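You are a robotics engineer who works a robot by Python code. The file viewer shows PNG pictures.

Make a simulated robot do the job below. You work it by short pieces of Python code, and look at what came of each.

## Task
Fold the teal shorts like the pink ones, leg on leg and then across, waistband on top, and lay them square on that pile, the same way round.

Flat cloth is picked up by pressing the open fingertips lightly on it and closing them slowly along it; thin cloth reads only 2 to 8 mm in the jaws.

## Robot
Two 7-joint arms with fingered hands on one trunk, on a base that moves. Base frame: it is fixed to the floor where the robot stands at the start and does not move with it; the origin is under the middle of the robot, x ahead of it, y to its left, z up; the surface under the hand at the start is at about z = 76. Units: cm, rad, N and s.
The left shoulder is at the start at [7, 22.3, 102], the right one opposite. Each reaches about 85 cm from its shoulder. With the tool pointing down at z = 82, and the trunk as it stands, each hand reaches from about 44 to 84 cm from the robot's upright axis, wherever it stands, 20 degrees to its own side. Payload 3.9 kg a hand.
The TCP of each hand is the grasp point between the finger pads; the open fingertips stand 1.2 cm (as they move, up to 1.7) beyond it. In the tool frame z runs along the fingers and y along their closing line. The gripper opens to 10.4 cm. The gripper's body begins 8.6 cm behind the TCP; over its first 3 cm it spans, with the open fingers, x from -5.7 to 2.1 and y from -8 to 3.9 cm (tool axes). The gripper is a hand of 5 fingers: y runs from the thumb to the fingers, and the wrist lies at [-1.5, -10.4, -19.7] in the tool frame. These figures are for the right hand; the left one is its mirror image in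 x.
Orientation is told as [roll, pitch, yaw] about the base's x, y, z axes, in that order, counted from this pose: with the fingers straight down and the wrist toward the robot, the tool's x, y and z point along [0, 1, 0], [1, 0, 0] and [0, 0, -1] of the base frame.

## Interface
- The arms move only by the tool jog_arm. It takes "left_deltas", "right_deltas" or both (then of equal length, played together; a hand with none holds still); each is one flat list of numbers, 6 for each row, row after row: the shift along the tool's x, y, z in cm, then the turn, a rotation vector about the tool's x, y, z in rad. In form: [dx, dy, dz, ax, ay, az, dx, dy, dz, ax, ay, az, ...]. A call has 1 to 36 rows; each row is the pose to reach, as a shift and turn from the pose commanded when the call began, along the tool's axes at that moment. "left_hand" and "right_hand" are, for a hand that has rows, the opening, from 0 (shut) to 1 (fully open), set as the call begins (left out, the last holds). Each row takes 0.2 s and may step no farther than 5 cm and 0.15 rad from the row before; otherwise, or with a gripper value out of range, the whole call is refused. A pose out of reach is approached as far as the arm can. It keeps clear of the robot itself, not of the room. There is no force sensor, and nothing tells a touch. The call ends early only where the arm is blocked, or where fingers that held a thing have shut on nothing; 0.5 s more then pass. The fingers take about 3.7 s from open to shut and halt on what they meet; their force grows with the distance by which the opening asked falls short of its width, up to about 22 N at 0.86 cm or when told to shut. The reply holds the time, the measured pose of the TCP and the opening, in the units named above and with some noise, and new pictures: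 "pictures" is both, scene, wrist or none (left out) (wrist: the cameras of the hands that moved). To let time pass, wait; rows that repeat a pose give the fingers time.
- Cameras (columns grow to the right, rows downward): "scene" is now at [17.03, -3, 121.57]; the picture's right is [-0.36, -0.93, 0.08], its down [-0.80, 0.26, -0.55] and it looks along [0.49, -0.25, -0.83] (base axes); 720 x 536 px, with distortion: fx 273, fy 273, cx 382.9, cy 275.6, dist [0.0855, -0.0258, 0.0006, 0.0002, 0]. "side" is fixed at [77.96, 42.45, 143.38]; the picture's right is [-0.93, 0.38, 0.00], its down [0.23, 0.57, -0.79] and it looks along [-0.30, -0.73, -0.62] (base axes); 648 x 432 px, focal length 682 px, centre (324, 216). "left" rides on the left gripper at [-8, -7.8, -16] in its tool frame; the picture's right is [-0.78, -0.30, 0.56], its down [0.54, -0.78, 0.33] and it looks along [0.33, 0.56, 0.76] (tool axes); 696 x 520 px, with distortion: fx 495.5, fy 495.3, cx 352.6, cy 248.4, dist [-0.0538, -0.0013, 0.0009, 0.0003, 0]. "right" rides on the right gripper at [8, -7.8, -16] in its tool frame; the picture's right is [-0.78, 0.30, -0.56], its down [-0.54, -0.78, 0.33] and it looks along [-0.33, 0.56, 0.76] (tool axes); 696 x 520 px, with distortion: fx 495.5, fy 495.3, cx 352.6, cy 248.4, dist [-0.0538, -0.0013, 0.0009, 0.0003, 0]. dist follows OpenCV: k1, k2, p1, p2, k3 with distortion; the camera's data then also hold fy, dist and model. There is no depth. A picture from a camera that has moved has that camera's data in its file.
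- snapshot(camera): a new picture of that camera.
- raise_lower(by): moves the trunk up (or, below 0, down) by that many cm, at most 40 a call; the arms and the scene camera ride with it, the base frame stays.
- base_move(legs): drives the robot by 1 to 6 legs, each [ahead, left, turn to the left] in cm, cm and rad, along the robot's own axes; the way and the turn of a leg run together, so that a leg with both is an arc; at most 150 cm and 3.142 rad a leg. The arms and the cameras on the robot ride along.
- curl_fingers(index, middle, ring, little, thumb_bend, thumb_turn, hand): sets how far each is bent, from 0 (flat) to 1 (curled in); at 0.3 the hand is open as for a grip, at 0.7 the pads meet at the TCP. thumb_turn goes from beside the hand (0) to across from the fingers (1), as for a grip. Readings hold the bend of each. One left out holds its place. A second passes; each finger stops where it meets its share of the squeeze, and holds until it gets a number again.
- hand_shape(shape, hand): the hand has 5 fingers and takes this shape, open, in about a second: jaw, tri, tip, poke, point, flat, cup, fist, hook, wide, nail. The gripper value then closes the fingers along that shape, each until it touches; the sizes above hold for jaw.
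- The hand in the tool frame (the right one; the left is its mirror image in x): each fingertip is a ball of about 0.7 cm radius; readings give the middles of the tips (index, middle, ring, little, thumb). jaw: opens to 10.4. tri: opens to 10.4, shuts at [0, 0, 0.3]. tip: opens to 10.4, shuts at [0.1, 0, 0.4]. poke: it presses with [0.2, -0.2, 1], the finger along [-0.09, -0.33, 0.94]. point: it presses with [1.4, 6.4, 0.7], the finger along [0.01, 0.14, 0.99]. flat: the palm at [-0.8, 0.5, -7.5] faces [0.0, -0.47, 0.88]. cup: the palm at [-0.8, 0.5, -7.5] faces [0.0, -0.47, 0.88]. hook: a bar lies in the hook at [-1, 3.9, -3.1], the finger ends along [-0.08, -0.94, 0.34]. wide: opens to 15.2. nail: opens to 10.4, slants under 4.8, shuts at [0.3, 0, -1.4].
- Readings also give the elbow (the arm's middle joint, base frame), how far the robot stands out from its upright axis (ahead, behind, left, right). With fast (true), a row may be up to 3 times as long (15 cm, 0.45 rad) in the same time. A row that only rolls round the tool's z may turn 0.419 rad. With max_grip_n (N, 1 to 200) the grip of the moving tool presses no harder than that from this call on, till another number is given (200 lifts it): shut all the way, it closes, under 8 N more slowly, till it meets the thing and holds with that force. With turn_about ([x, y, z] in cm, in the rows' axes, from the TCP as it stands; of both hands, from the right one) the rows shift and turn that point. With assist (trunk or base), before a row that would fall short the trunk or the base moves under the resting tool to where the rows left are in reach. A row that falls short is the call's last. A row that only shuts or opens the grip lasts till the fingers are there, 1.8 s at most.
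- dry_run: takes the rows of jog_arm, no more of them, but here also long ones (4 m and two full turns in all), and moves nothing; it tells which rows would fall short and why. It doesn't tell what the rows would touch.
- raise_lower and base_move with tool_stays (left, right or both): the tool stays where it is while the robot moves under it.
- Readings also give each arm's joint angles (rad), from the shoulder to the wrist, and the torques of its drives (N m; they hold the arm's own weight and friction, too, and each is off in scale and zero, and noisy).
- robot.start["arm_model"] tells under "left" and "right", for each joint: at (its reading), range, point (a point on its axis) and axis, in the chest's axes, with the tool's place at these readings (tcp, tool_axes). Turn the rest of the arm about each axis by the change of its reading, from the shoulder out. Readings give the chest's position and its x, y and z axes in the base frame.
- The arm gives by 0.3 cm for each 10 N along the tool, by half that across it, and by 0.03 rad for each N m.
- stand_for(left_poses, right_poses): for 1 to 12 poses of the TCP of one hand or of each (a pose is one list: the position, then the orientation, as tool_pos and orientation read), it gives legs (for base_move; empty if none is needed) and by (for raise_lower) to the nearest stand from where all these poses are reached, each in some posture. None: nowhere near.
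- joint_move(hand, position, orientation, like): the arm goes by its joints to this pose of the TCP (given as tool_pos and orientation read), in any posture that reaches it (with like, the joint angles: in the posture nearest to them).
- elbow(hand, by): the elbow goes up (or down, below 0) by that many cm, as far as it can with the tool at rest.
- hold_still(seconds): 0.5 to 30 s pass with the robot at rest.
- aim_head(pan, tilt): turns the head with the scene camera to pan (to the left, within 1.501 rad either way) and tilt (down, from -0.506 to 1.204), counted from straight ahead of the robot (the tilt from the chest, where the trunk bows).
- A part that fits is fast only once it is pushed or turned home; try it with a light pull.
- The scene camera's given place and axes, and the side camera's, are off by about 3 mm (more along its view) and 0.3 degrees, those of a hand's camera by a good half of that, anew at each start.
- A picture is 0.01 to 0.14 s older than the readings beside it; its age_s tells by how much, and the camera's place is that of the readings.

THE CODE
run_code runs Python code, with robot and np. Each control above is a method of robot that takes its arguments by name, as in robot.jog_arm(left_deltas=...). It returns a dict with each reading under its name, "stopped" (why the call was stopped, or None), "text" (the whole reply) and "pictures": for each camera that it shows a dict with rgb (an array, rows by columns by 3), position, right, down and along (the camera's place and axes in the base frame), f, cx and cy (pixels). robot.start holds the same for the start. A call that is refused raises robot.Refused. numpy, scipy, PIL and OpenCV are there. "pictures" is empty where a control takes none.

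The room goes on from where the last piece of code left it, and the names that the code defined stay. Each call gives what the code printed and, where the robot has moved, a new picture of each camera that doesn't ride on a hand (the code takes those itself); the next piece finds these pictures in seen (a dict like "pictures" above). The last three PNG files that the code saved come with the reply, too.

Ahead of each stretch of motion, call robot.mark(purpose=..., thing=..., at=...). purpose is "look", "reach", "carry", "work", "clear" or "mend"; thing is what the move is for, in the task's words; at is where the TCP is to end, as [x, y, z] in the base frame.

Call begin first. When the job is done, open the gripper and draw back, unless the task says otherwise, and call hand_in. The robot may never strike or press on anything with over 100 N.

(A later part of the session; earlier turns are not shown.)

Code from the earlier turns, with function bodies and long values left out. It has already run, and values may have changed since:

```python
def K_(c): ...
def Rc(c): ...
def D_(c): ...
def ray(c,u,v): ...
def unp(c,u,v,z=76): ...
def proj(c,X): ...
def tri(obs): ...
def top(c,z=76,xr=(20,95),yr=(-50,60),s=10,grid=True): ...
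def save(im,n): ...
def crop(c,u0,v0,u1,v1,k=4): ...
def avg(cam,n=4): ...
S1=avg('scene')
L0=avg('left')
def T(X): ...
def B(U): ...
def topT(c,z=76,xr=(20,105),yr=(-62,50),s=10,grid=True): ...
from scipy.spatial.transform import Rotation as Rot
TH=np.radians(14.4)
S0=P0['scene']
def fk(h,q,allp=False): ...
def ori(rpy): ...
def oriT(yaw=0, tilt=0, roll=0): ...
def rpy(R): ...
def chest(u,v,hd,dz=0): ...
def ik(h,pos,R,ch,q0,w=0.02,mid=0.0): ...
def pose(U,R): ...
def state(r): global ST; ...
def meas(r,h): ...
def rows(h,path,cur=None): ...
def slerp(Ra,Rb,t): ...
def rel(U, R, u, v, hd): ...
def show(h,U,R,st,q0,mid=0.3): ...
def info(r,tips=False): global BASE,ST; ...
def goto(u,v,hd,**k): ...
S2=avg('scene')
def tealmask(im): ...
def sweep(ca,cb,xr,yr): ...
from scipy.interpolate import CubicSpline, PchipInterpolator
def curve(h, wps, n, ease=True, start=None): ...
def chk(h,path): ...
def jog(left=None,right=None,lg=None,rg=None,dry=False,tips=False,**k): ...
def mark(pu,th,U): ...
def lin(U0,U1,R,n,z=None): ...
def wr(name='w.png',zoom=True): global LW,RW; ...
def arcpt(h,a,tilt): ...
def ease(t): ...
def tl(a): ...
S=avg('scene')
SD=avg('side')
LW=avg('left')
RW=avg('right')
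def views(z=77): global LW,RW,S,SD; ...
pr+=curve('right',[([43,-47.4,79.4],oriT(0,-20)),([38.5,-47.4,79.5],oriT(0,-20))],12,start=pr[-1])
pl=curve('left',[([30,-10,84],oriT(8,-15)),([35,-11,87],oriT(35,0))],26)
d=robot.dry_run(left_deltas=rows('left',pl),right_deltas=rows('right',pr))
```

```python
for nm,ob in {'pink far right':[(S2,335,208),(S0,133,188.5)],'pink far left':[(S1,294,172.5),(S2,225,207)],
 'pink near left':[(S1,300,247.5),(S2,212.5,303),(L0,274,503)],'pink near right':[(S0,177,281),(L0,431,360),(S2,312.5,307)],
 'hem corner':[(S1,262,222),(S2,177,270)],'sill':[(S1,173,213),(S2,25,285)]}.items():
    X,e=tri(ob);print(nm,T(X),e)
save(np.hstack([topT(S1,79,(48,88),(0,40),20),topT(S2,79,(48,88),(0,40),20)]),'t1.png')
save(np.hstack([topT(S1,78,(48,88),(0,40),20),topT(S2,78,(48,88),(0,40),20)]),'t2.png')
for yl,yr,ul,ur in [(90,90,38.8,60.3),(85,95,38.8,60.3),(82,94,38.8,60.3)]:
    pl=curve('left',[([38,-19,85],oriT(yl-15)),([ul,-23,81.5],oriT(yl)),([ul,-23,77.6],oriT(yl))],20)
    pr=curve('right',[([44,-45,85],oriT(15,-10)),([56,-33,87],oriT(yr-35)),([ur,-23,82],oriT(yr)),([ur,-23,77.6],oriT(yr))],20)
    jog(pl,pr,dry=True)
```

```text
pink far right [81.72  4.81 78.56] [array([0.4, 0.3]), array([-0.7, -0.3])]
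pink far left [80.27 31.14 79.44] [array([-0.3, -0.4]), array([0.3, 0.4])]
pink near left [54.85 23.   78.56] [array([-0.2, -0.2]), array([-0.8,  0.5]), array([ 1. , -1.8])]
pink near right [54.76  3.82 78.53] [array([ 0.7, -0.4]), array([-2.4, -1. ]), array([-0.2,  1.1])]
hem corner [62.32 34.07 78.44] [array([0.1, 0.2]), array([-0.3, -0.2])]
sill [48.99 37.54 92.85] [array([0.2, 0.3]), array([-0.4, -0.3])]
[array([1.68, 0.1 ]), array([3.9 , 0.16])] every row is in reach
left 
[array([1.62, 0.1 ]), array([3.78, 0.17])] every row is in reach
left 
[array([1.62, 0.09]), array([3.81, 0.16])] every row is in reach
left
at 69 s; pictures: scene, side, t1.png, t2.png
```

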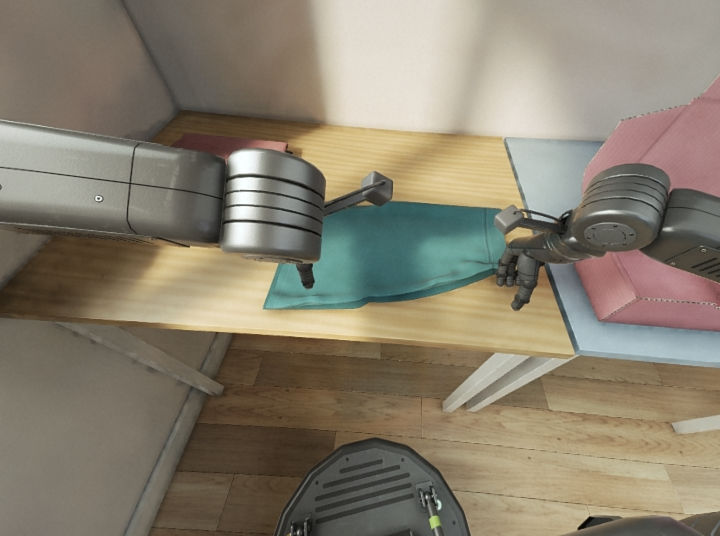

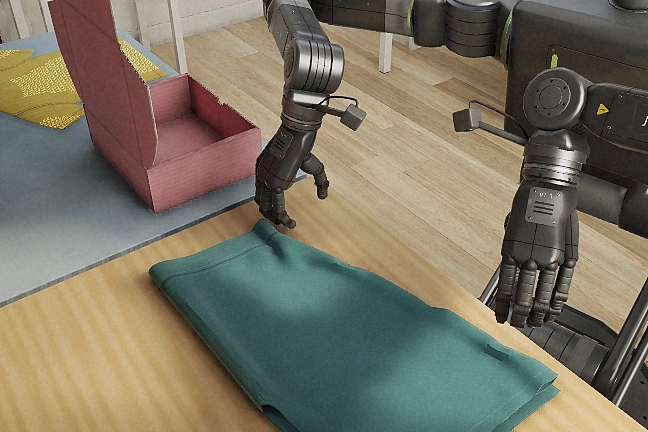

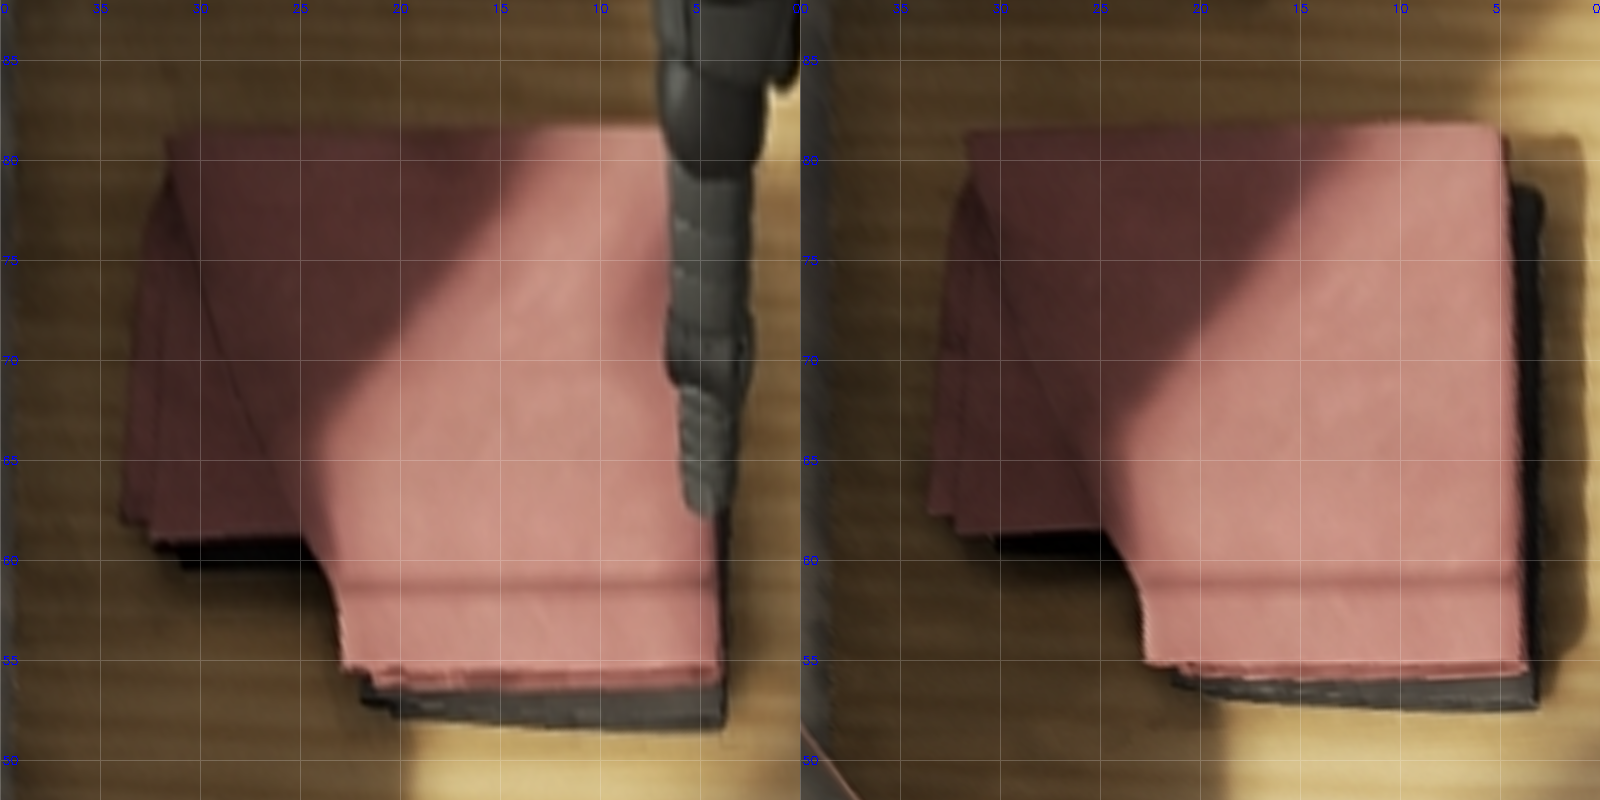

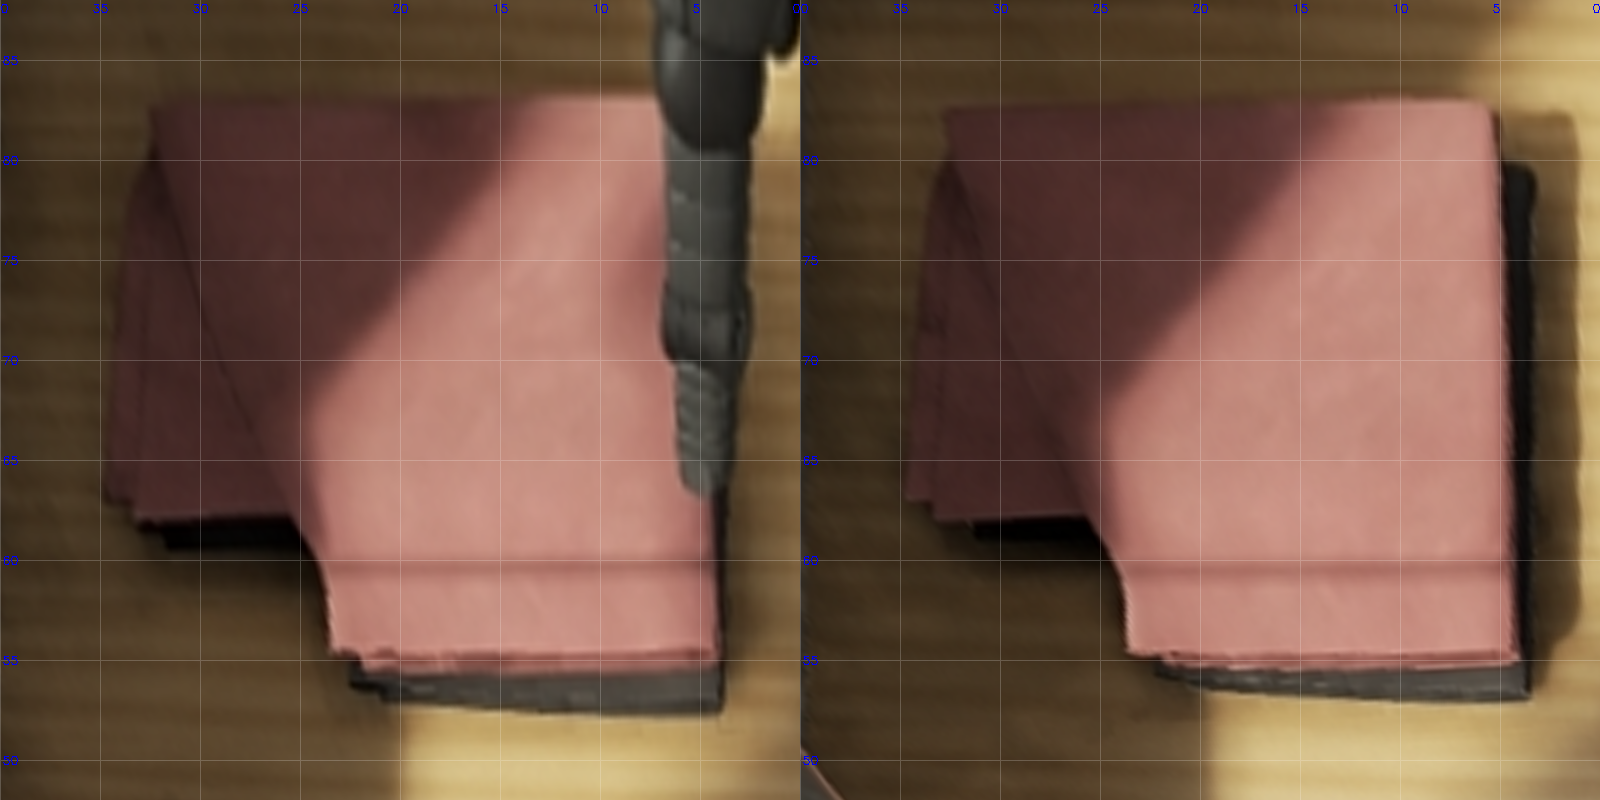

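```python
VF=-22.9
pl=curve('left',[([38,-19,85],oriT(68)),([39.0,VF,81.3],oriT(82))],20)
pr=curve('right',[([44,-45,85],oriT(15,-10)),([57,-33,87],oriT(63)),([60.4,VF,81.8],oriT(98))],20)
pl=curve('left',[([38,-19,85],oriT(68)),([39.0,VF,81.3],oriT(82))],24)
pr=curve('right',[([44,-45,85],oriT(15,-10)),([57,-33,87],oriT(63)),([60.4,VF,81.8],oriT(98))],24)
jog(pl,pr,dry=True)
d=robot.dry_run(left_deltas=rows('left',pl),right_deltas=rows('right',pr))
if 'every row' in d['text']:
    mark('reach','teal shorts, line of the cross fold',[39,VF,77.8])
    r=jog(pl,pr,0.6,0.6,tips=True)
    views()
    save(np.hstack([topT(LW,76.9,(28,52),(-36,-8),24),topT(RW,77.2,(46,70),(-36,-8),24)]),'s.png')
```

```text
[array([1.  , 0.07]), array([3.04, 0.13])] every row is in reach
left 
stopped None t 74.0 base [ -7.38 -26.84] 14.9 chest z 102.7
  left [ 38.84 -22.86  81.32] rpyT [ 0.2 -0.2 82.2] gap 6.26 elb [ 26.14  -4.75 106.7 ] q [ 1.95 -0.23 -1.76  1.38  1.52 -1.98  2.72] 
     tau [ 8.94  2.75  7.16 -1.21 -0.23 -0.8  -0.05] bend [0.46, 0.46, 0.46, 0.46, 0.46, 1.0]
     tips [[-0.58, 3.78, 0.32], [1.02, 3.87, 0.36], [2.64, 3.87, 0.04], [4.33, 4.11, -1.16], [0.06, -3.88, 0.29]]
  right [ 60.31 -22.82  81.71] rpyT [ 0.4  0.4 97.9] gap 6.15 elb [ 37.67 -49.11  98.6 ] q [ 1.65  0.39 -1.23  0.81  1.84 -1.39 -1.09] 
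     tau [20.85  0.67  5.66  2.5   0.59  0.29  0.16] bend [0.46, 0.46, 0.46, 0.46, 0.47, 0.99]
     tips [[0.57, 3.85, 0.4], [-1.04, 3.79, 0.42], [-2.77, 3.89, -0.03], [-4.17, 4.1, -1.21], [-0.04, -3.88, 0.26]]
at 74 s; pictures: scene, side, w.png, t1.png, s.png
```

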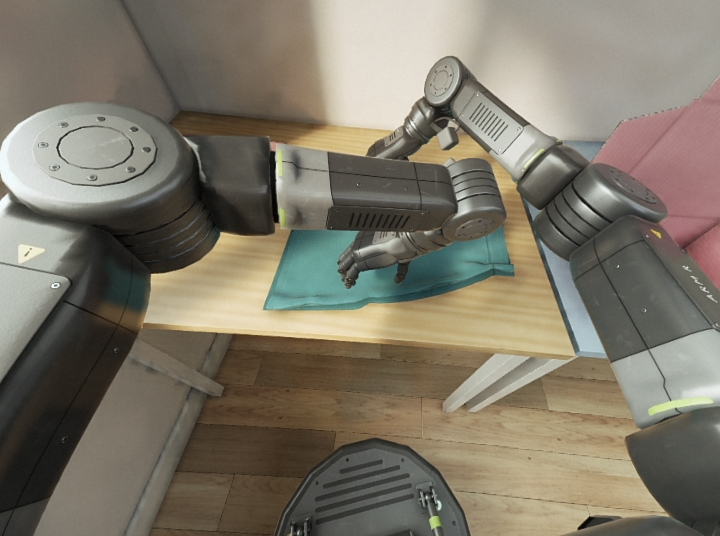

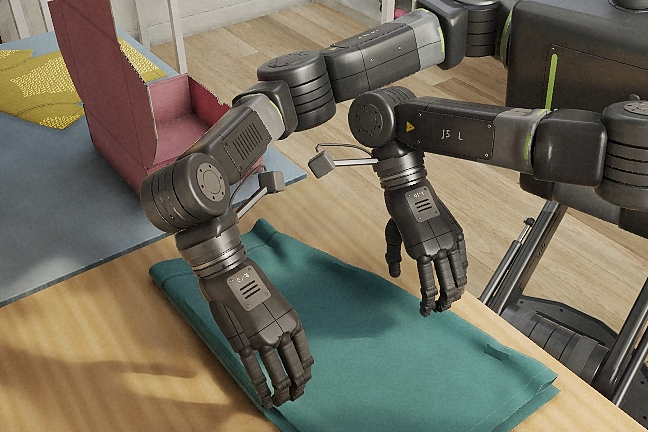

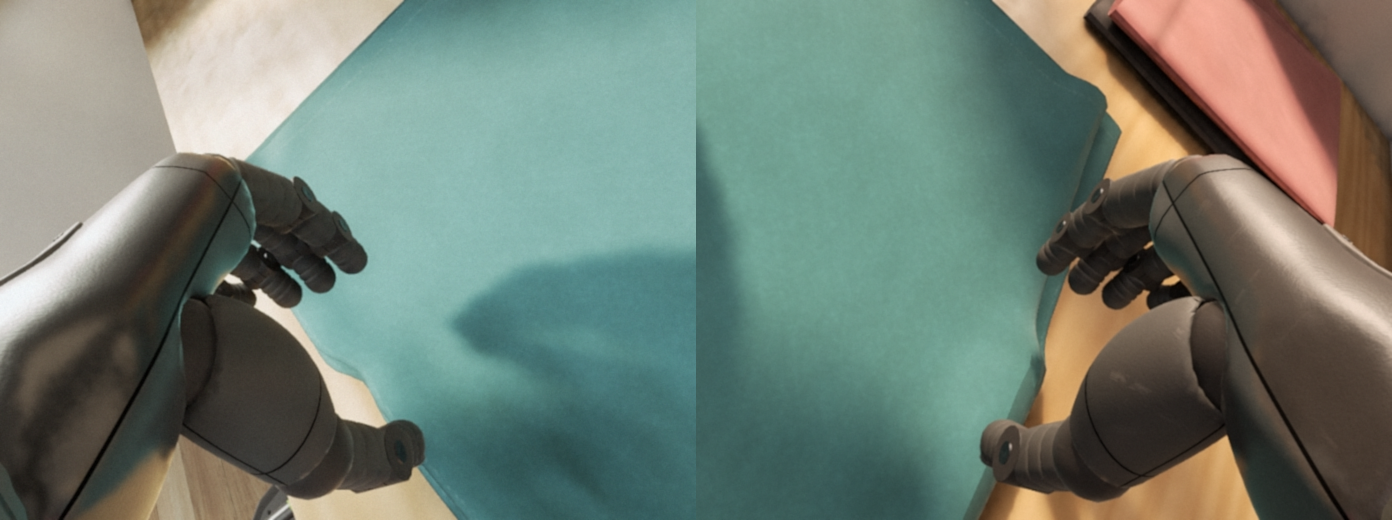

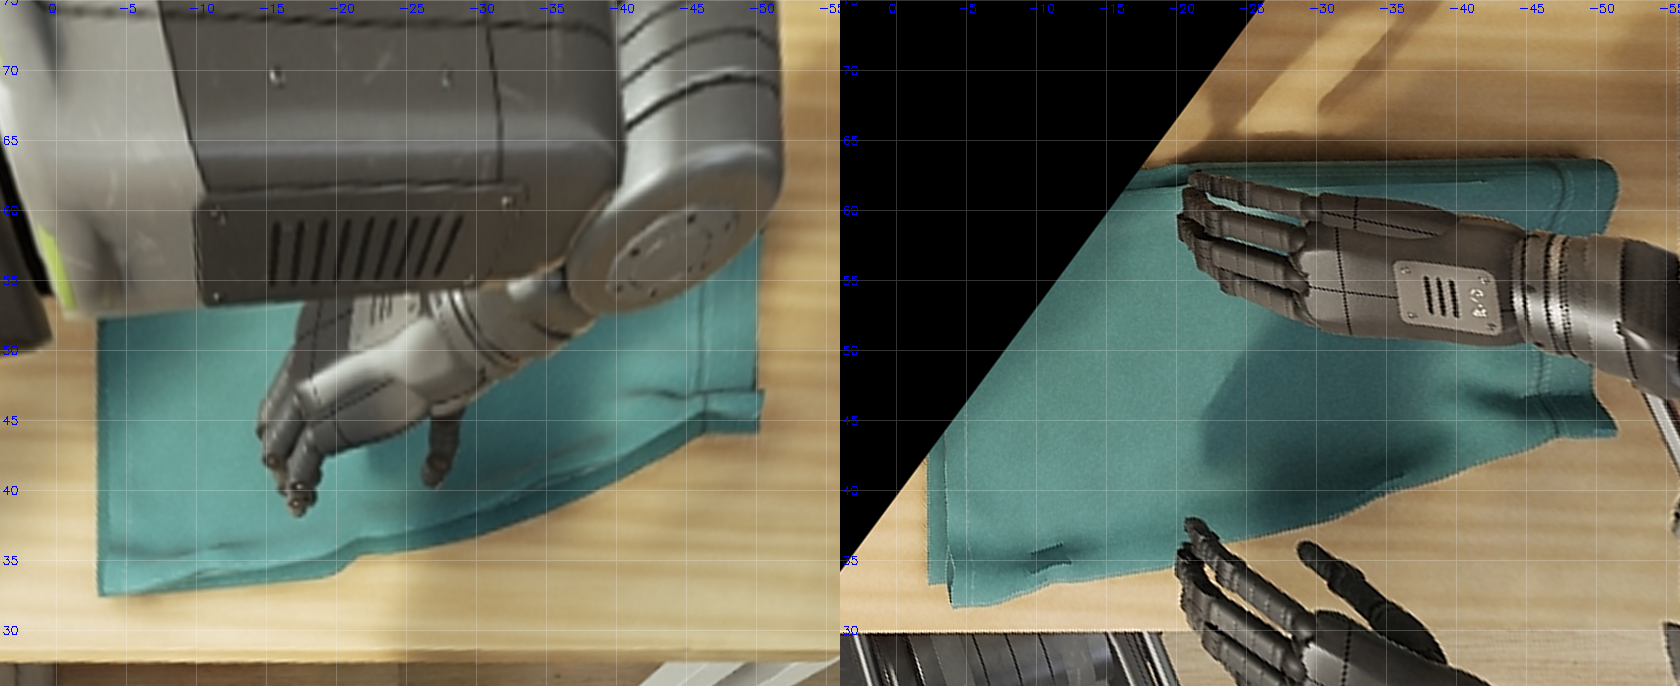

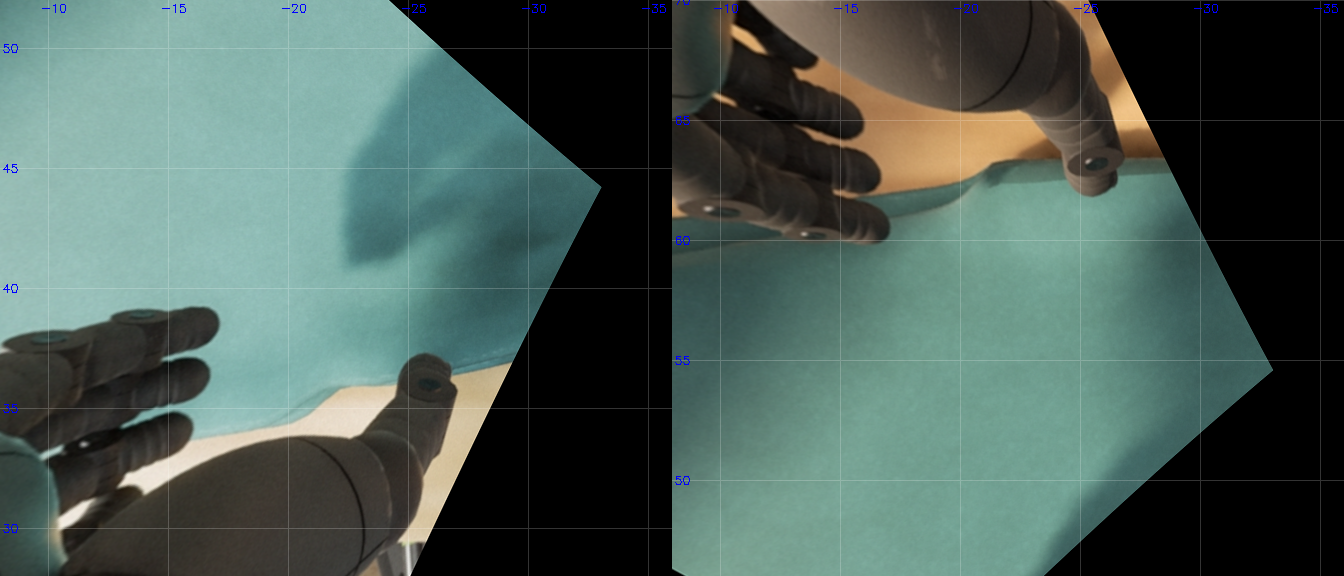

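```python
HALF=10.5
def pair(mu,mv,z,psi,tilt=0):
    # psi: heading of the held fold (90 at pick-up, 0 on the pile)
    a=np.radians(psi);e=np.array([-np.sin(a),np.cos(a),0]);m=np.array([mu,mv,z])
    Rm=oriT(psi,tilt)
    Rl=Rm@Rot.from_euler('z',np.radians(8)).as_matrix();Rr=Rm@Rot.from_euler('z',np.radians(-8)).as_matrix()
    return (B(m+HALF*e),Rl),(B(m-HALF*e),Rr)
a,b=pair(49.5,VF,78,90);print(T(a[0]),np.degrees(rpy(a[1])-[0,0,TH]),T(b[0]),np.degrees(rpy(b[1])-[0,0,TH]))
def pairpath(keys,n,ease_=True):
    K=np.array(keys,float)
    d=np.linalg.norm(np.diff(K[:,:3],axis=0),axis=1)+0.35*np.abs(np.diff(K[:,3]))+0.2*np.abs(np.diff(K[:,4]))+1e-6
    s=np.r_[0,np.cumsum(d)]/d.sum();f=PchipInterpolator(s,K)
    ps=[pair(*f(min(1,ease(k/n) if ease_ else k/n))) for k in range(1,n+1)]
    return [p[0] for p in ps],[p[1] for p in ps]
for keys in [[(49.5,VF,81.5,90,0),(49.5,VF,77.4,90,0),(49.5,VF,90,90,0),(49.5,VF,104,90,0)],
             [(49.5,VF,81.5,90,0),(49.5,VF,77.4,90,0),(49.5,VF,86,90,0),(48.5,-21,96,80,0),(46,-18,105,65,0),(38,-5,107,20,0),(33,3,107,-5,0)],
             [(49.5,VF,81.5,90,0),(49.5,VF,77.4,90,0),(49.5,VF,86,90,0),(47,-21,96,87,0),(44,-18,105,75,0),(38,-5,107,20,0),(33,3,107,-5,0)]]:
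    pl,pr=pairpath(keys,36,False);jog(pl,pr,dry=True)
```

```text
[ 39.  -22.9  78. ] [ 0.  0. 82.] [ 60.  -22.9  78. ] [ 0.  0. 98.]
[array([1.15, 0.  ]), array([1.61, 0.  ])] left hand would fall short: row 36 (row 36: the arm would meet the robot's body; short by 0.8 cm and 0.0 rad; the last pose is in reach with the trunk moved by 5.0 cm; with assist the robot looks for a place from which the rows are in reach)
left 
[array([3.27, 0.07]), array([3.68, 0.07])] every row is in reach
left 
[array([3.21, 0.08]), array([3.67, 0.08])] every row is in reach
left
at 74 s; pictures: scene, side
```

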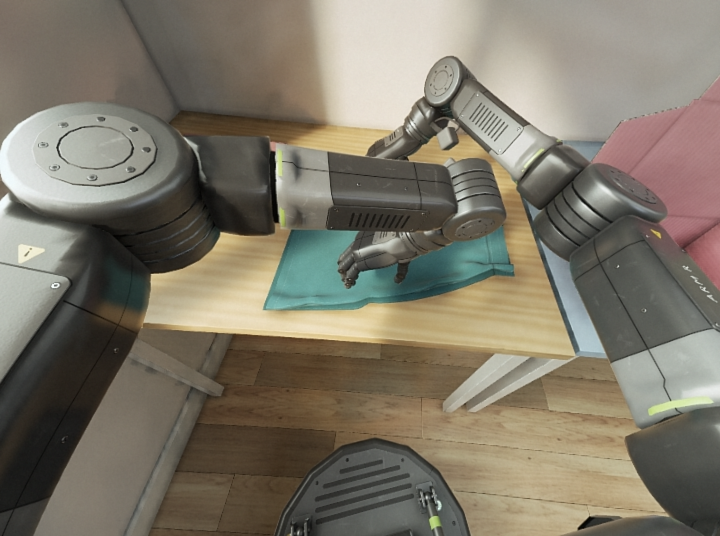

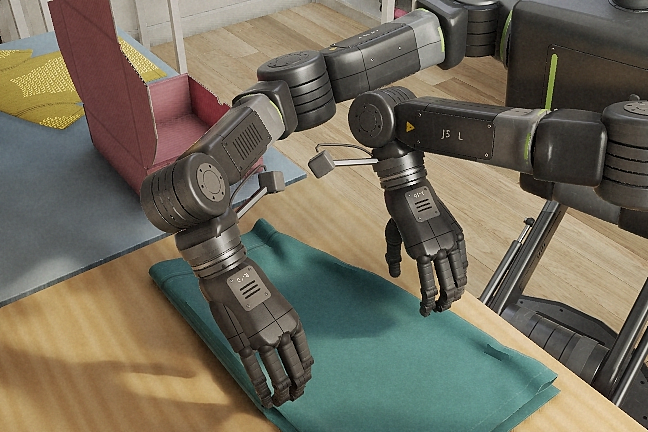

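```python
a,b=pair(49.55,VF,77.3,90)
pl=curve('left',[(T(a[0]),a[1])],7);pr=curve('right',[(T(b[0]),b[1])],7)
r=jog(pl,pr,tips=True)
wr()
```

```text
stopped None t 76.0 base [ -7.38 -26.85] 14.9 chest z 102.73
  left [ 38.87 -22.82  77.55] rpyT [ 0.1 -0.2 82.3] gap 6.26 elb [ 26.41  -4.52 102.1 ] q [ 1.79 -0.23 -1.73  1.36  1.36 -2.01  2.72] 
     tau [ 8.49  1.52  6.58 -0.87 -0.14 -0.59 -0.1 ] bend [0.46, 0.46, 0.46, 0.46, 0.46, 1.0]
     tips [[-0.58, 3.78, 0.32], [1.02, 3.87, 0.36], [2.64, 3.87, 0.04], [4.33, 4.11, -1.16], [-0.05, -4.02, 0.28]]
  right [ 59.97 -22.81  77.53] rpyT [-0.1 -0.2 98.1] gap 6.15 elb [ 37.35 -49.55  96.6 ] q [ 1.59  0.4  -1.26  0.82  1.86 -1.31 -1.13] 
     tau [15.85 -0.6   3.62  1.9   0.33 -0.04 -0.03] bend [0.46, 0.46, 0.46, 0.46, 0.47, 1.0]
     tips [[0.57, 3.85, 0.4], [-1.04, 3.79, 0.42], [-2.77, 3.89, -0.03], [-4.17, 4.1, -1.21], [-0.04, -3.88, 0.26]]
at 76 s; pictures: scene, side, w.png, w2.png
```

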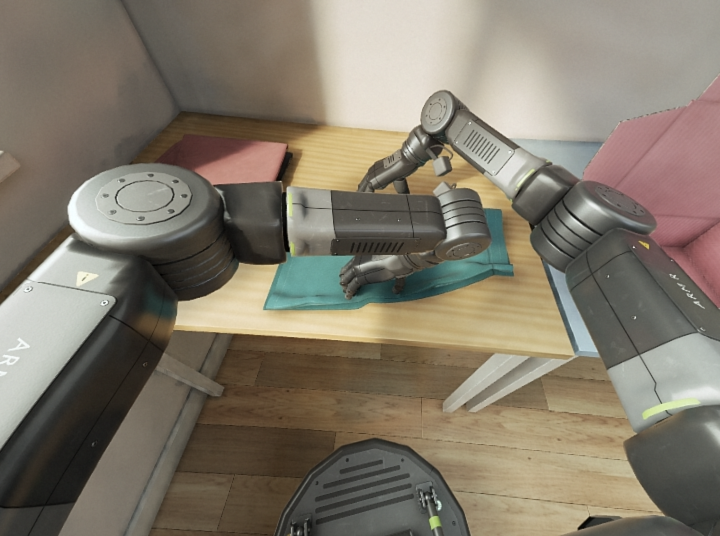

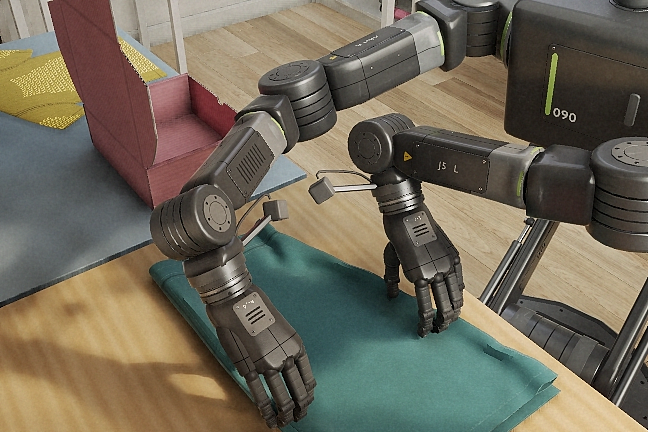

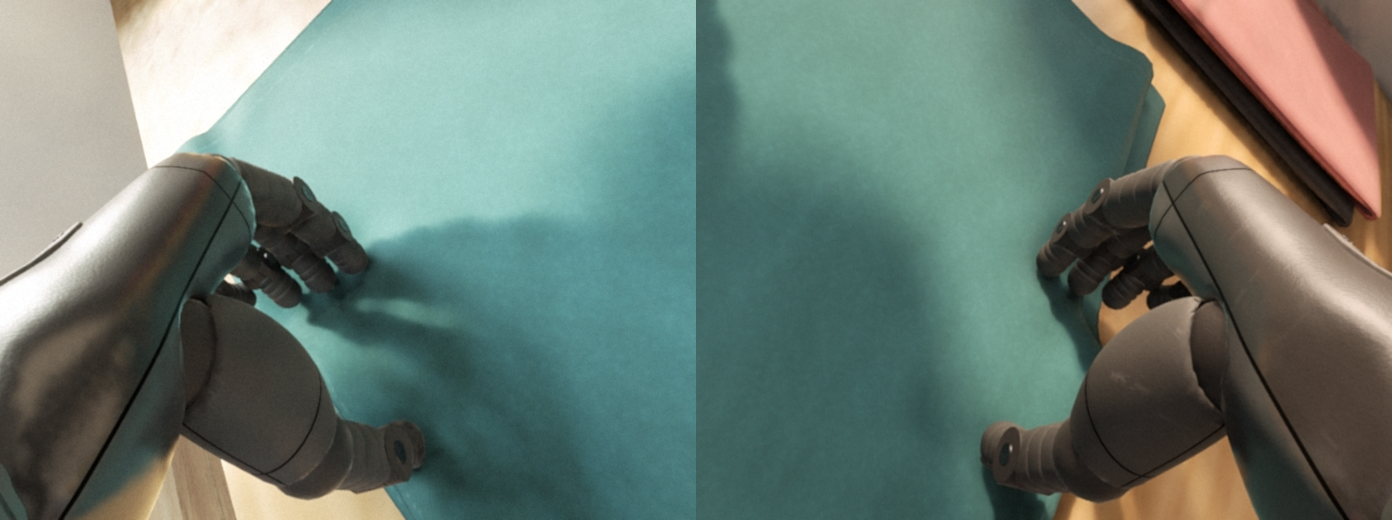

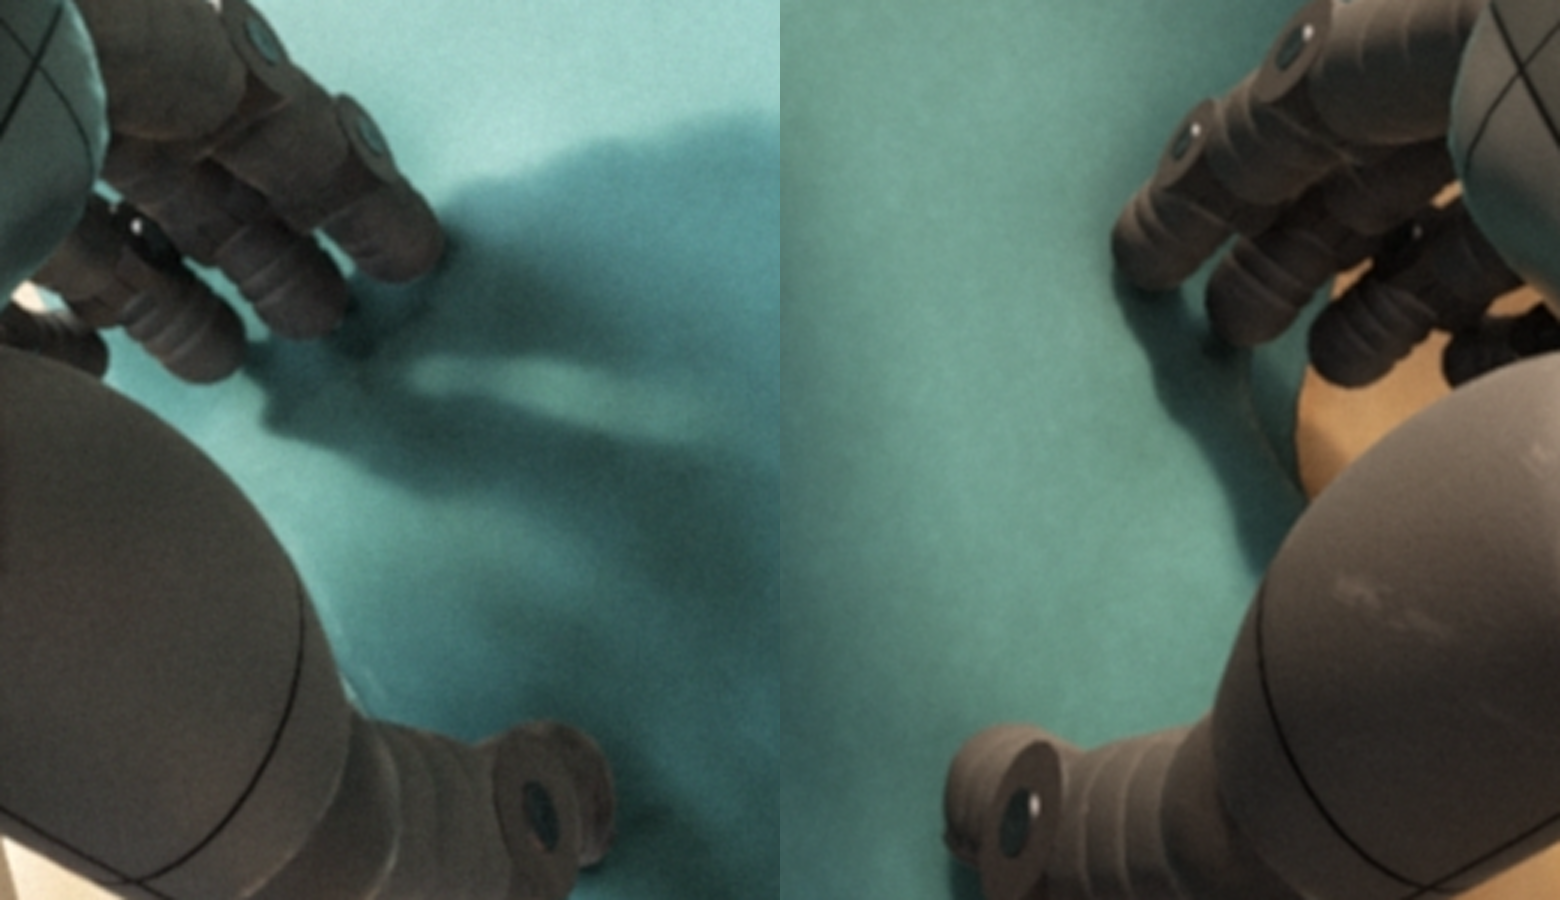

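```python
a,_=pair(49.55,VF,77.05,90);_,b=pair(49.55,VF,77.15,90)
r=jog([a]*13,[b]*13,0,0,tips=True)
views()
save(crop(S,230,180,530,330,5),'s.png')
save(crop(SD,130,190,600,432,3),'t1.png')
```

```text
stopped None t 79.2 base [ -7.38 -26.84] 14.9 chest z 102.73
  left [ 38.99 -22.77  77.59] rpyT [-0.3 -0.3 82.4] gap 0.26 elb [ 26.41  -4.51 102.  ] q [ 1.79 -0.23 -1.73  1.35  1.36 -2.01  2.72] 
     tau [ 5.95 -0.1   5.33  0.3   0.64  0.33 -0.29] bend [0.68, 0.7, 0.72, 0.72, 0.63, 1.0]
     tips [[-0.68, 0.66, 0.5], [1.07, 0.44, 0.51], [2.87, 0.02, 0.02], [4.27, 0.05, -1.23], [0.05, -1.84, 0.38]]
  right [ 59.89 -22.77  77.59] rpyT [ 0.   0.  98.3] gap 0.2 elb [ 37.38 -49.45  96.6 ] q [ 1.59  0.4  -1.26  0.81  1.85 -1.32 -1.13] 
     tau [15.28  0.95  2.28  1.47 -0.29  0.32 -0.05] bend [0.7, 0.71, 0.71, 0.72, 0.62, 1.0]
     tips [[0.58, 0.27, 0.4], [-1.08, 0.04, 0.4], [-2.82, 0.12, -0.02], [-4.26, 0.18, -1.21], [0.05, -1.92, 0.27]]
at 80 s; pictures: scene, side, w.png, s.png, t1.png
```

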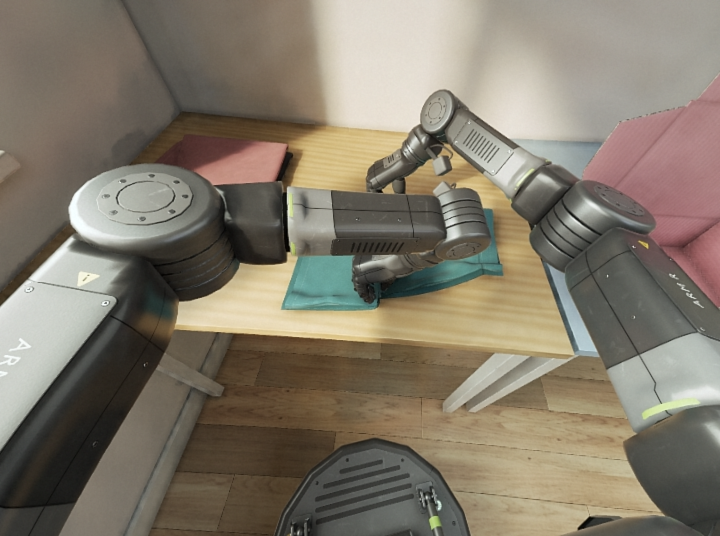

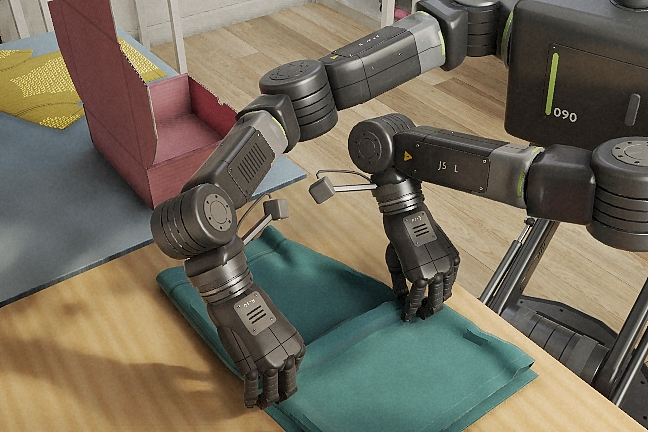

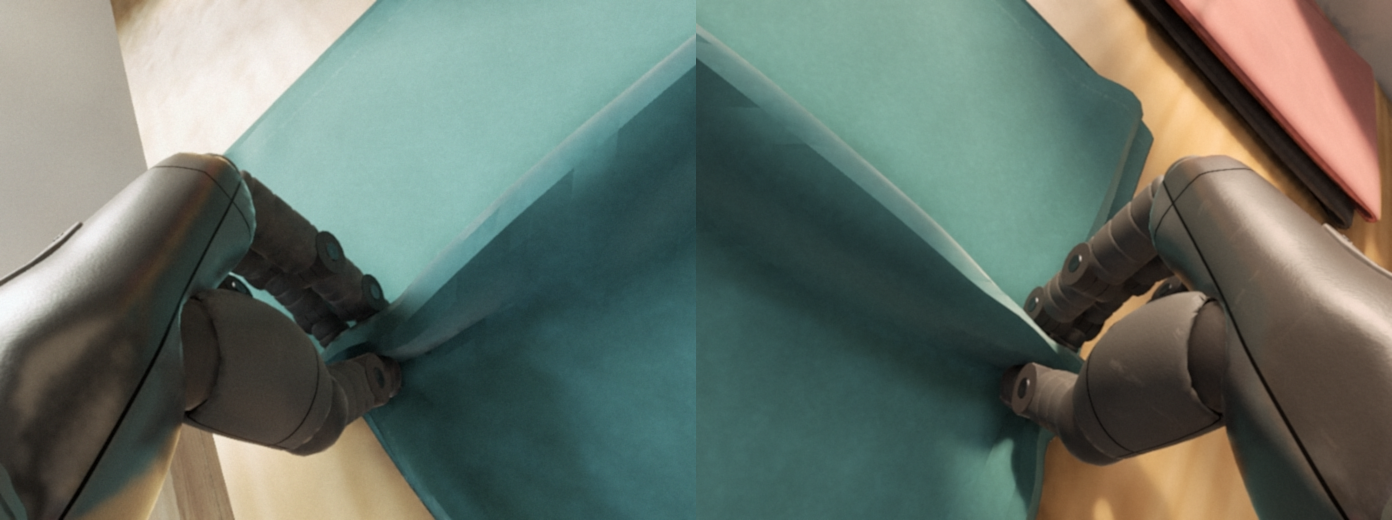

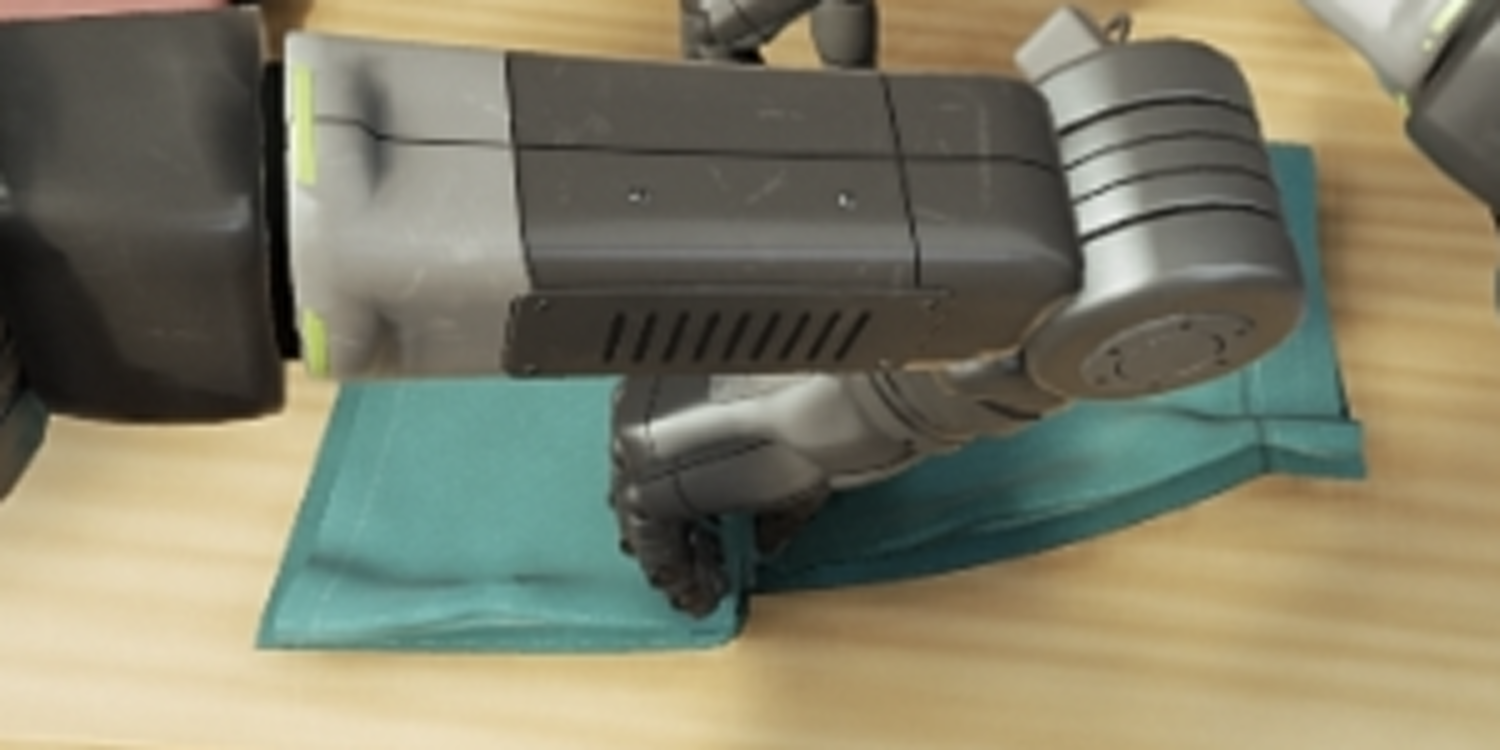

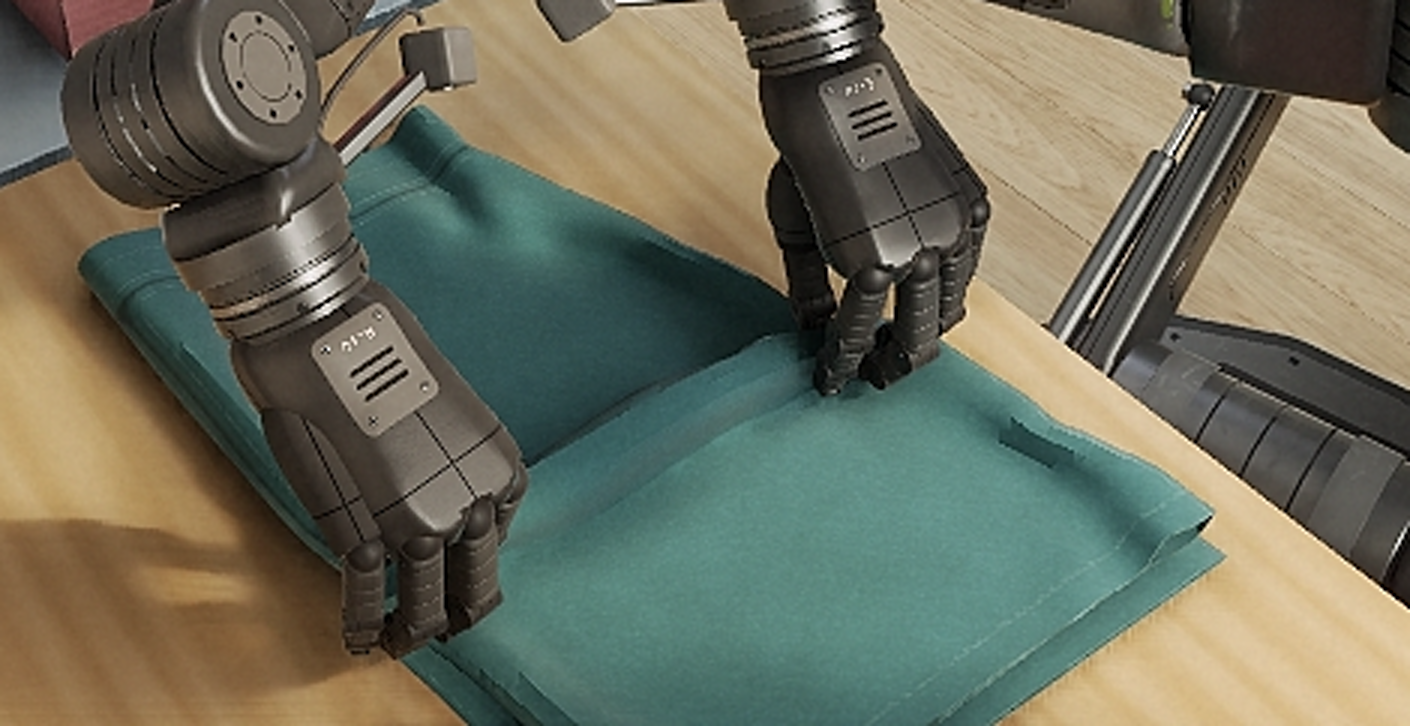

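```python
mark('work','teal shorts, fold across',[39,VF,104])
pl,pr=pairpath([(49.55,VF,77.1,90,0),(49.55,VF,88,90,0)],10)
jog(pl,pr,dry=True)
r=jog(pl,pr,tips=True)
views()
save(crop(S,230,130,530,330,5),'s.png')
save(crop(SD,130,150,600,432,3),'t1.png')
```

```text
[array([1.91, 0.  ]), array([1.91, 0.  ])] every row is in reach
left 
stopped None t 82.6 base [ -7.38 -26.84] 14.9 chest z 102.73
  left [ 38.96 -22.85  88.11] rpyT [ 0.1 -0.2 82.2] gap 0.0 elb [ 24.98  -4.87 111.5 ] q [ 2.1  -0.23 -1.72  1.35  1.64 -2.02  2.66] 
     tau [ 8.75  3.37  7.84 -1.51 -0.09 -1.11 -0.16] bend [0.68, 0.7, 0.72, 0.72, 0.66, 1.0]
     tips [[-0.63, 0.59, 0.53], [1.21, 0.52, 0.51], [2.87, 0.02, 0.02], [4.27, 0.05, -1.23], [0.03, -1.3, 0.3]]
  right [ 59.96 -22.83  87.91] rpyT [ 0.1  0.1 98.2] gap 0.0 elb [ 37.84 -49.26 101.8 ] q [ 1.76  0.39 -1.23  0.81  1.88 -1.46 -1.03] 
     tau [20.89  0.1   5.86  2.03  0.52  0.45  0.06] bend [0.7, 0.71, 0.72, 0.72, 0.64, 1.0]
     tips [[0.76, 0.24, 0.42], [-0.98, 0.15, 0.51], [-2.75, 0.02, 0.02], [-4.26, 0.18, -1.21], [0.1, -1.57, 0.31]]
at 83 s; pictures: scene, side, w.png, s.png, t1.png
```

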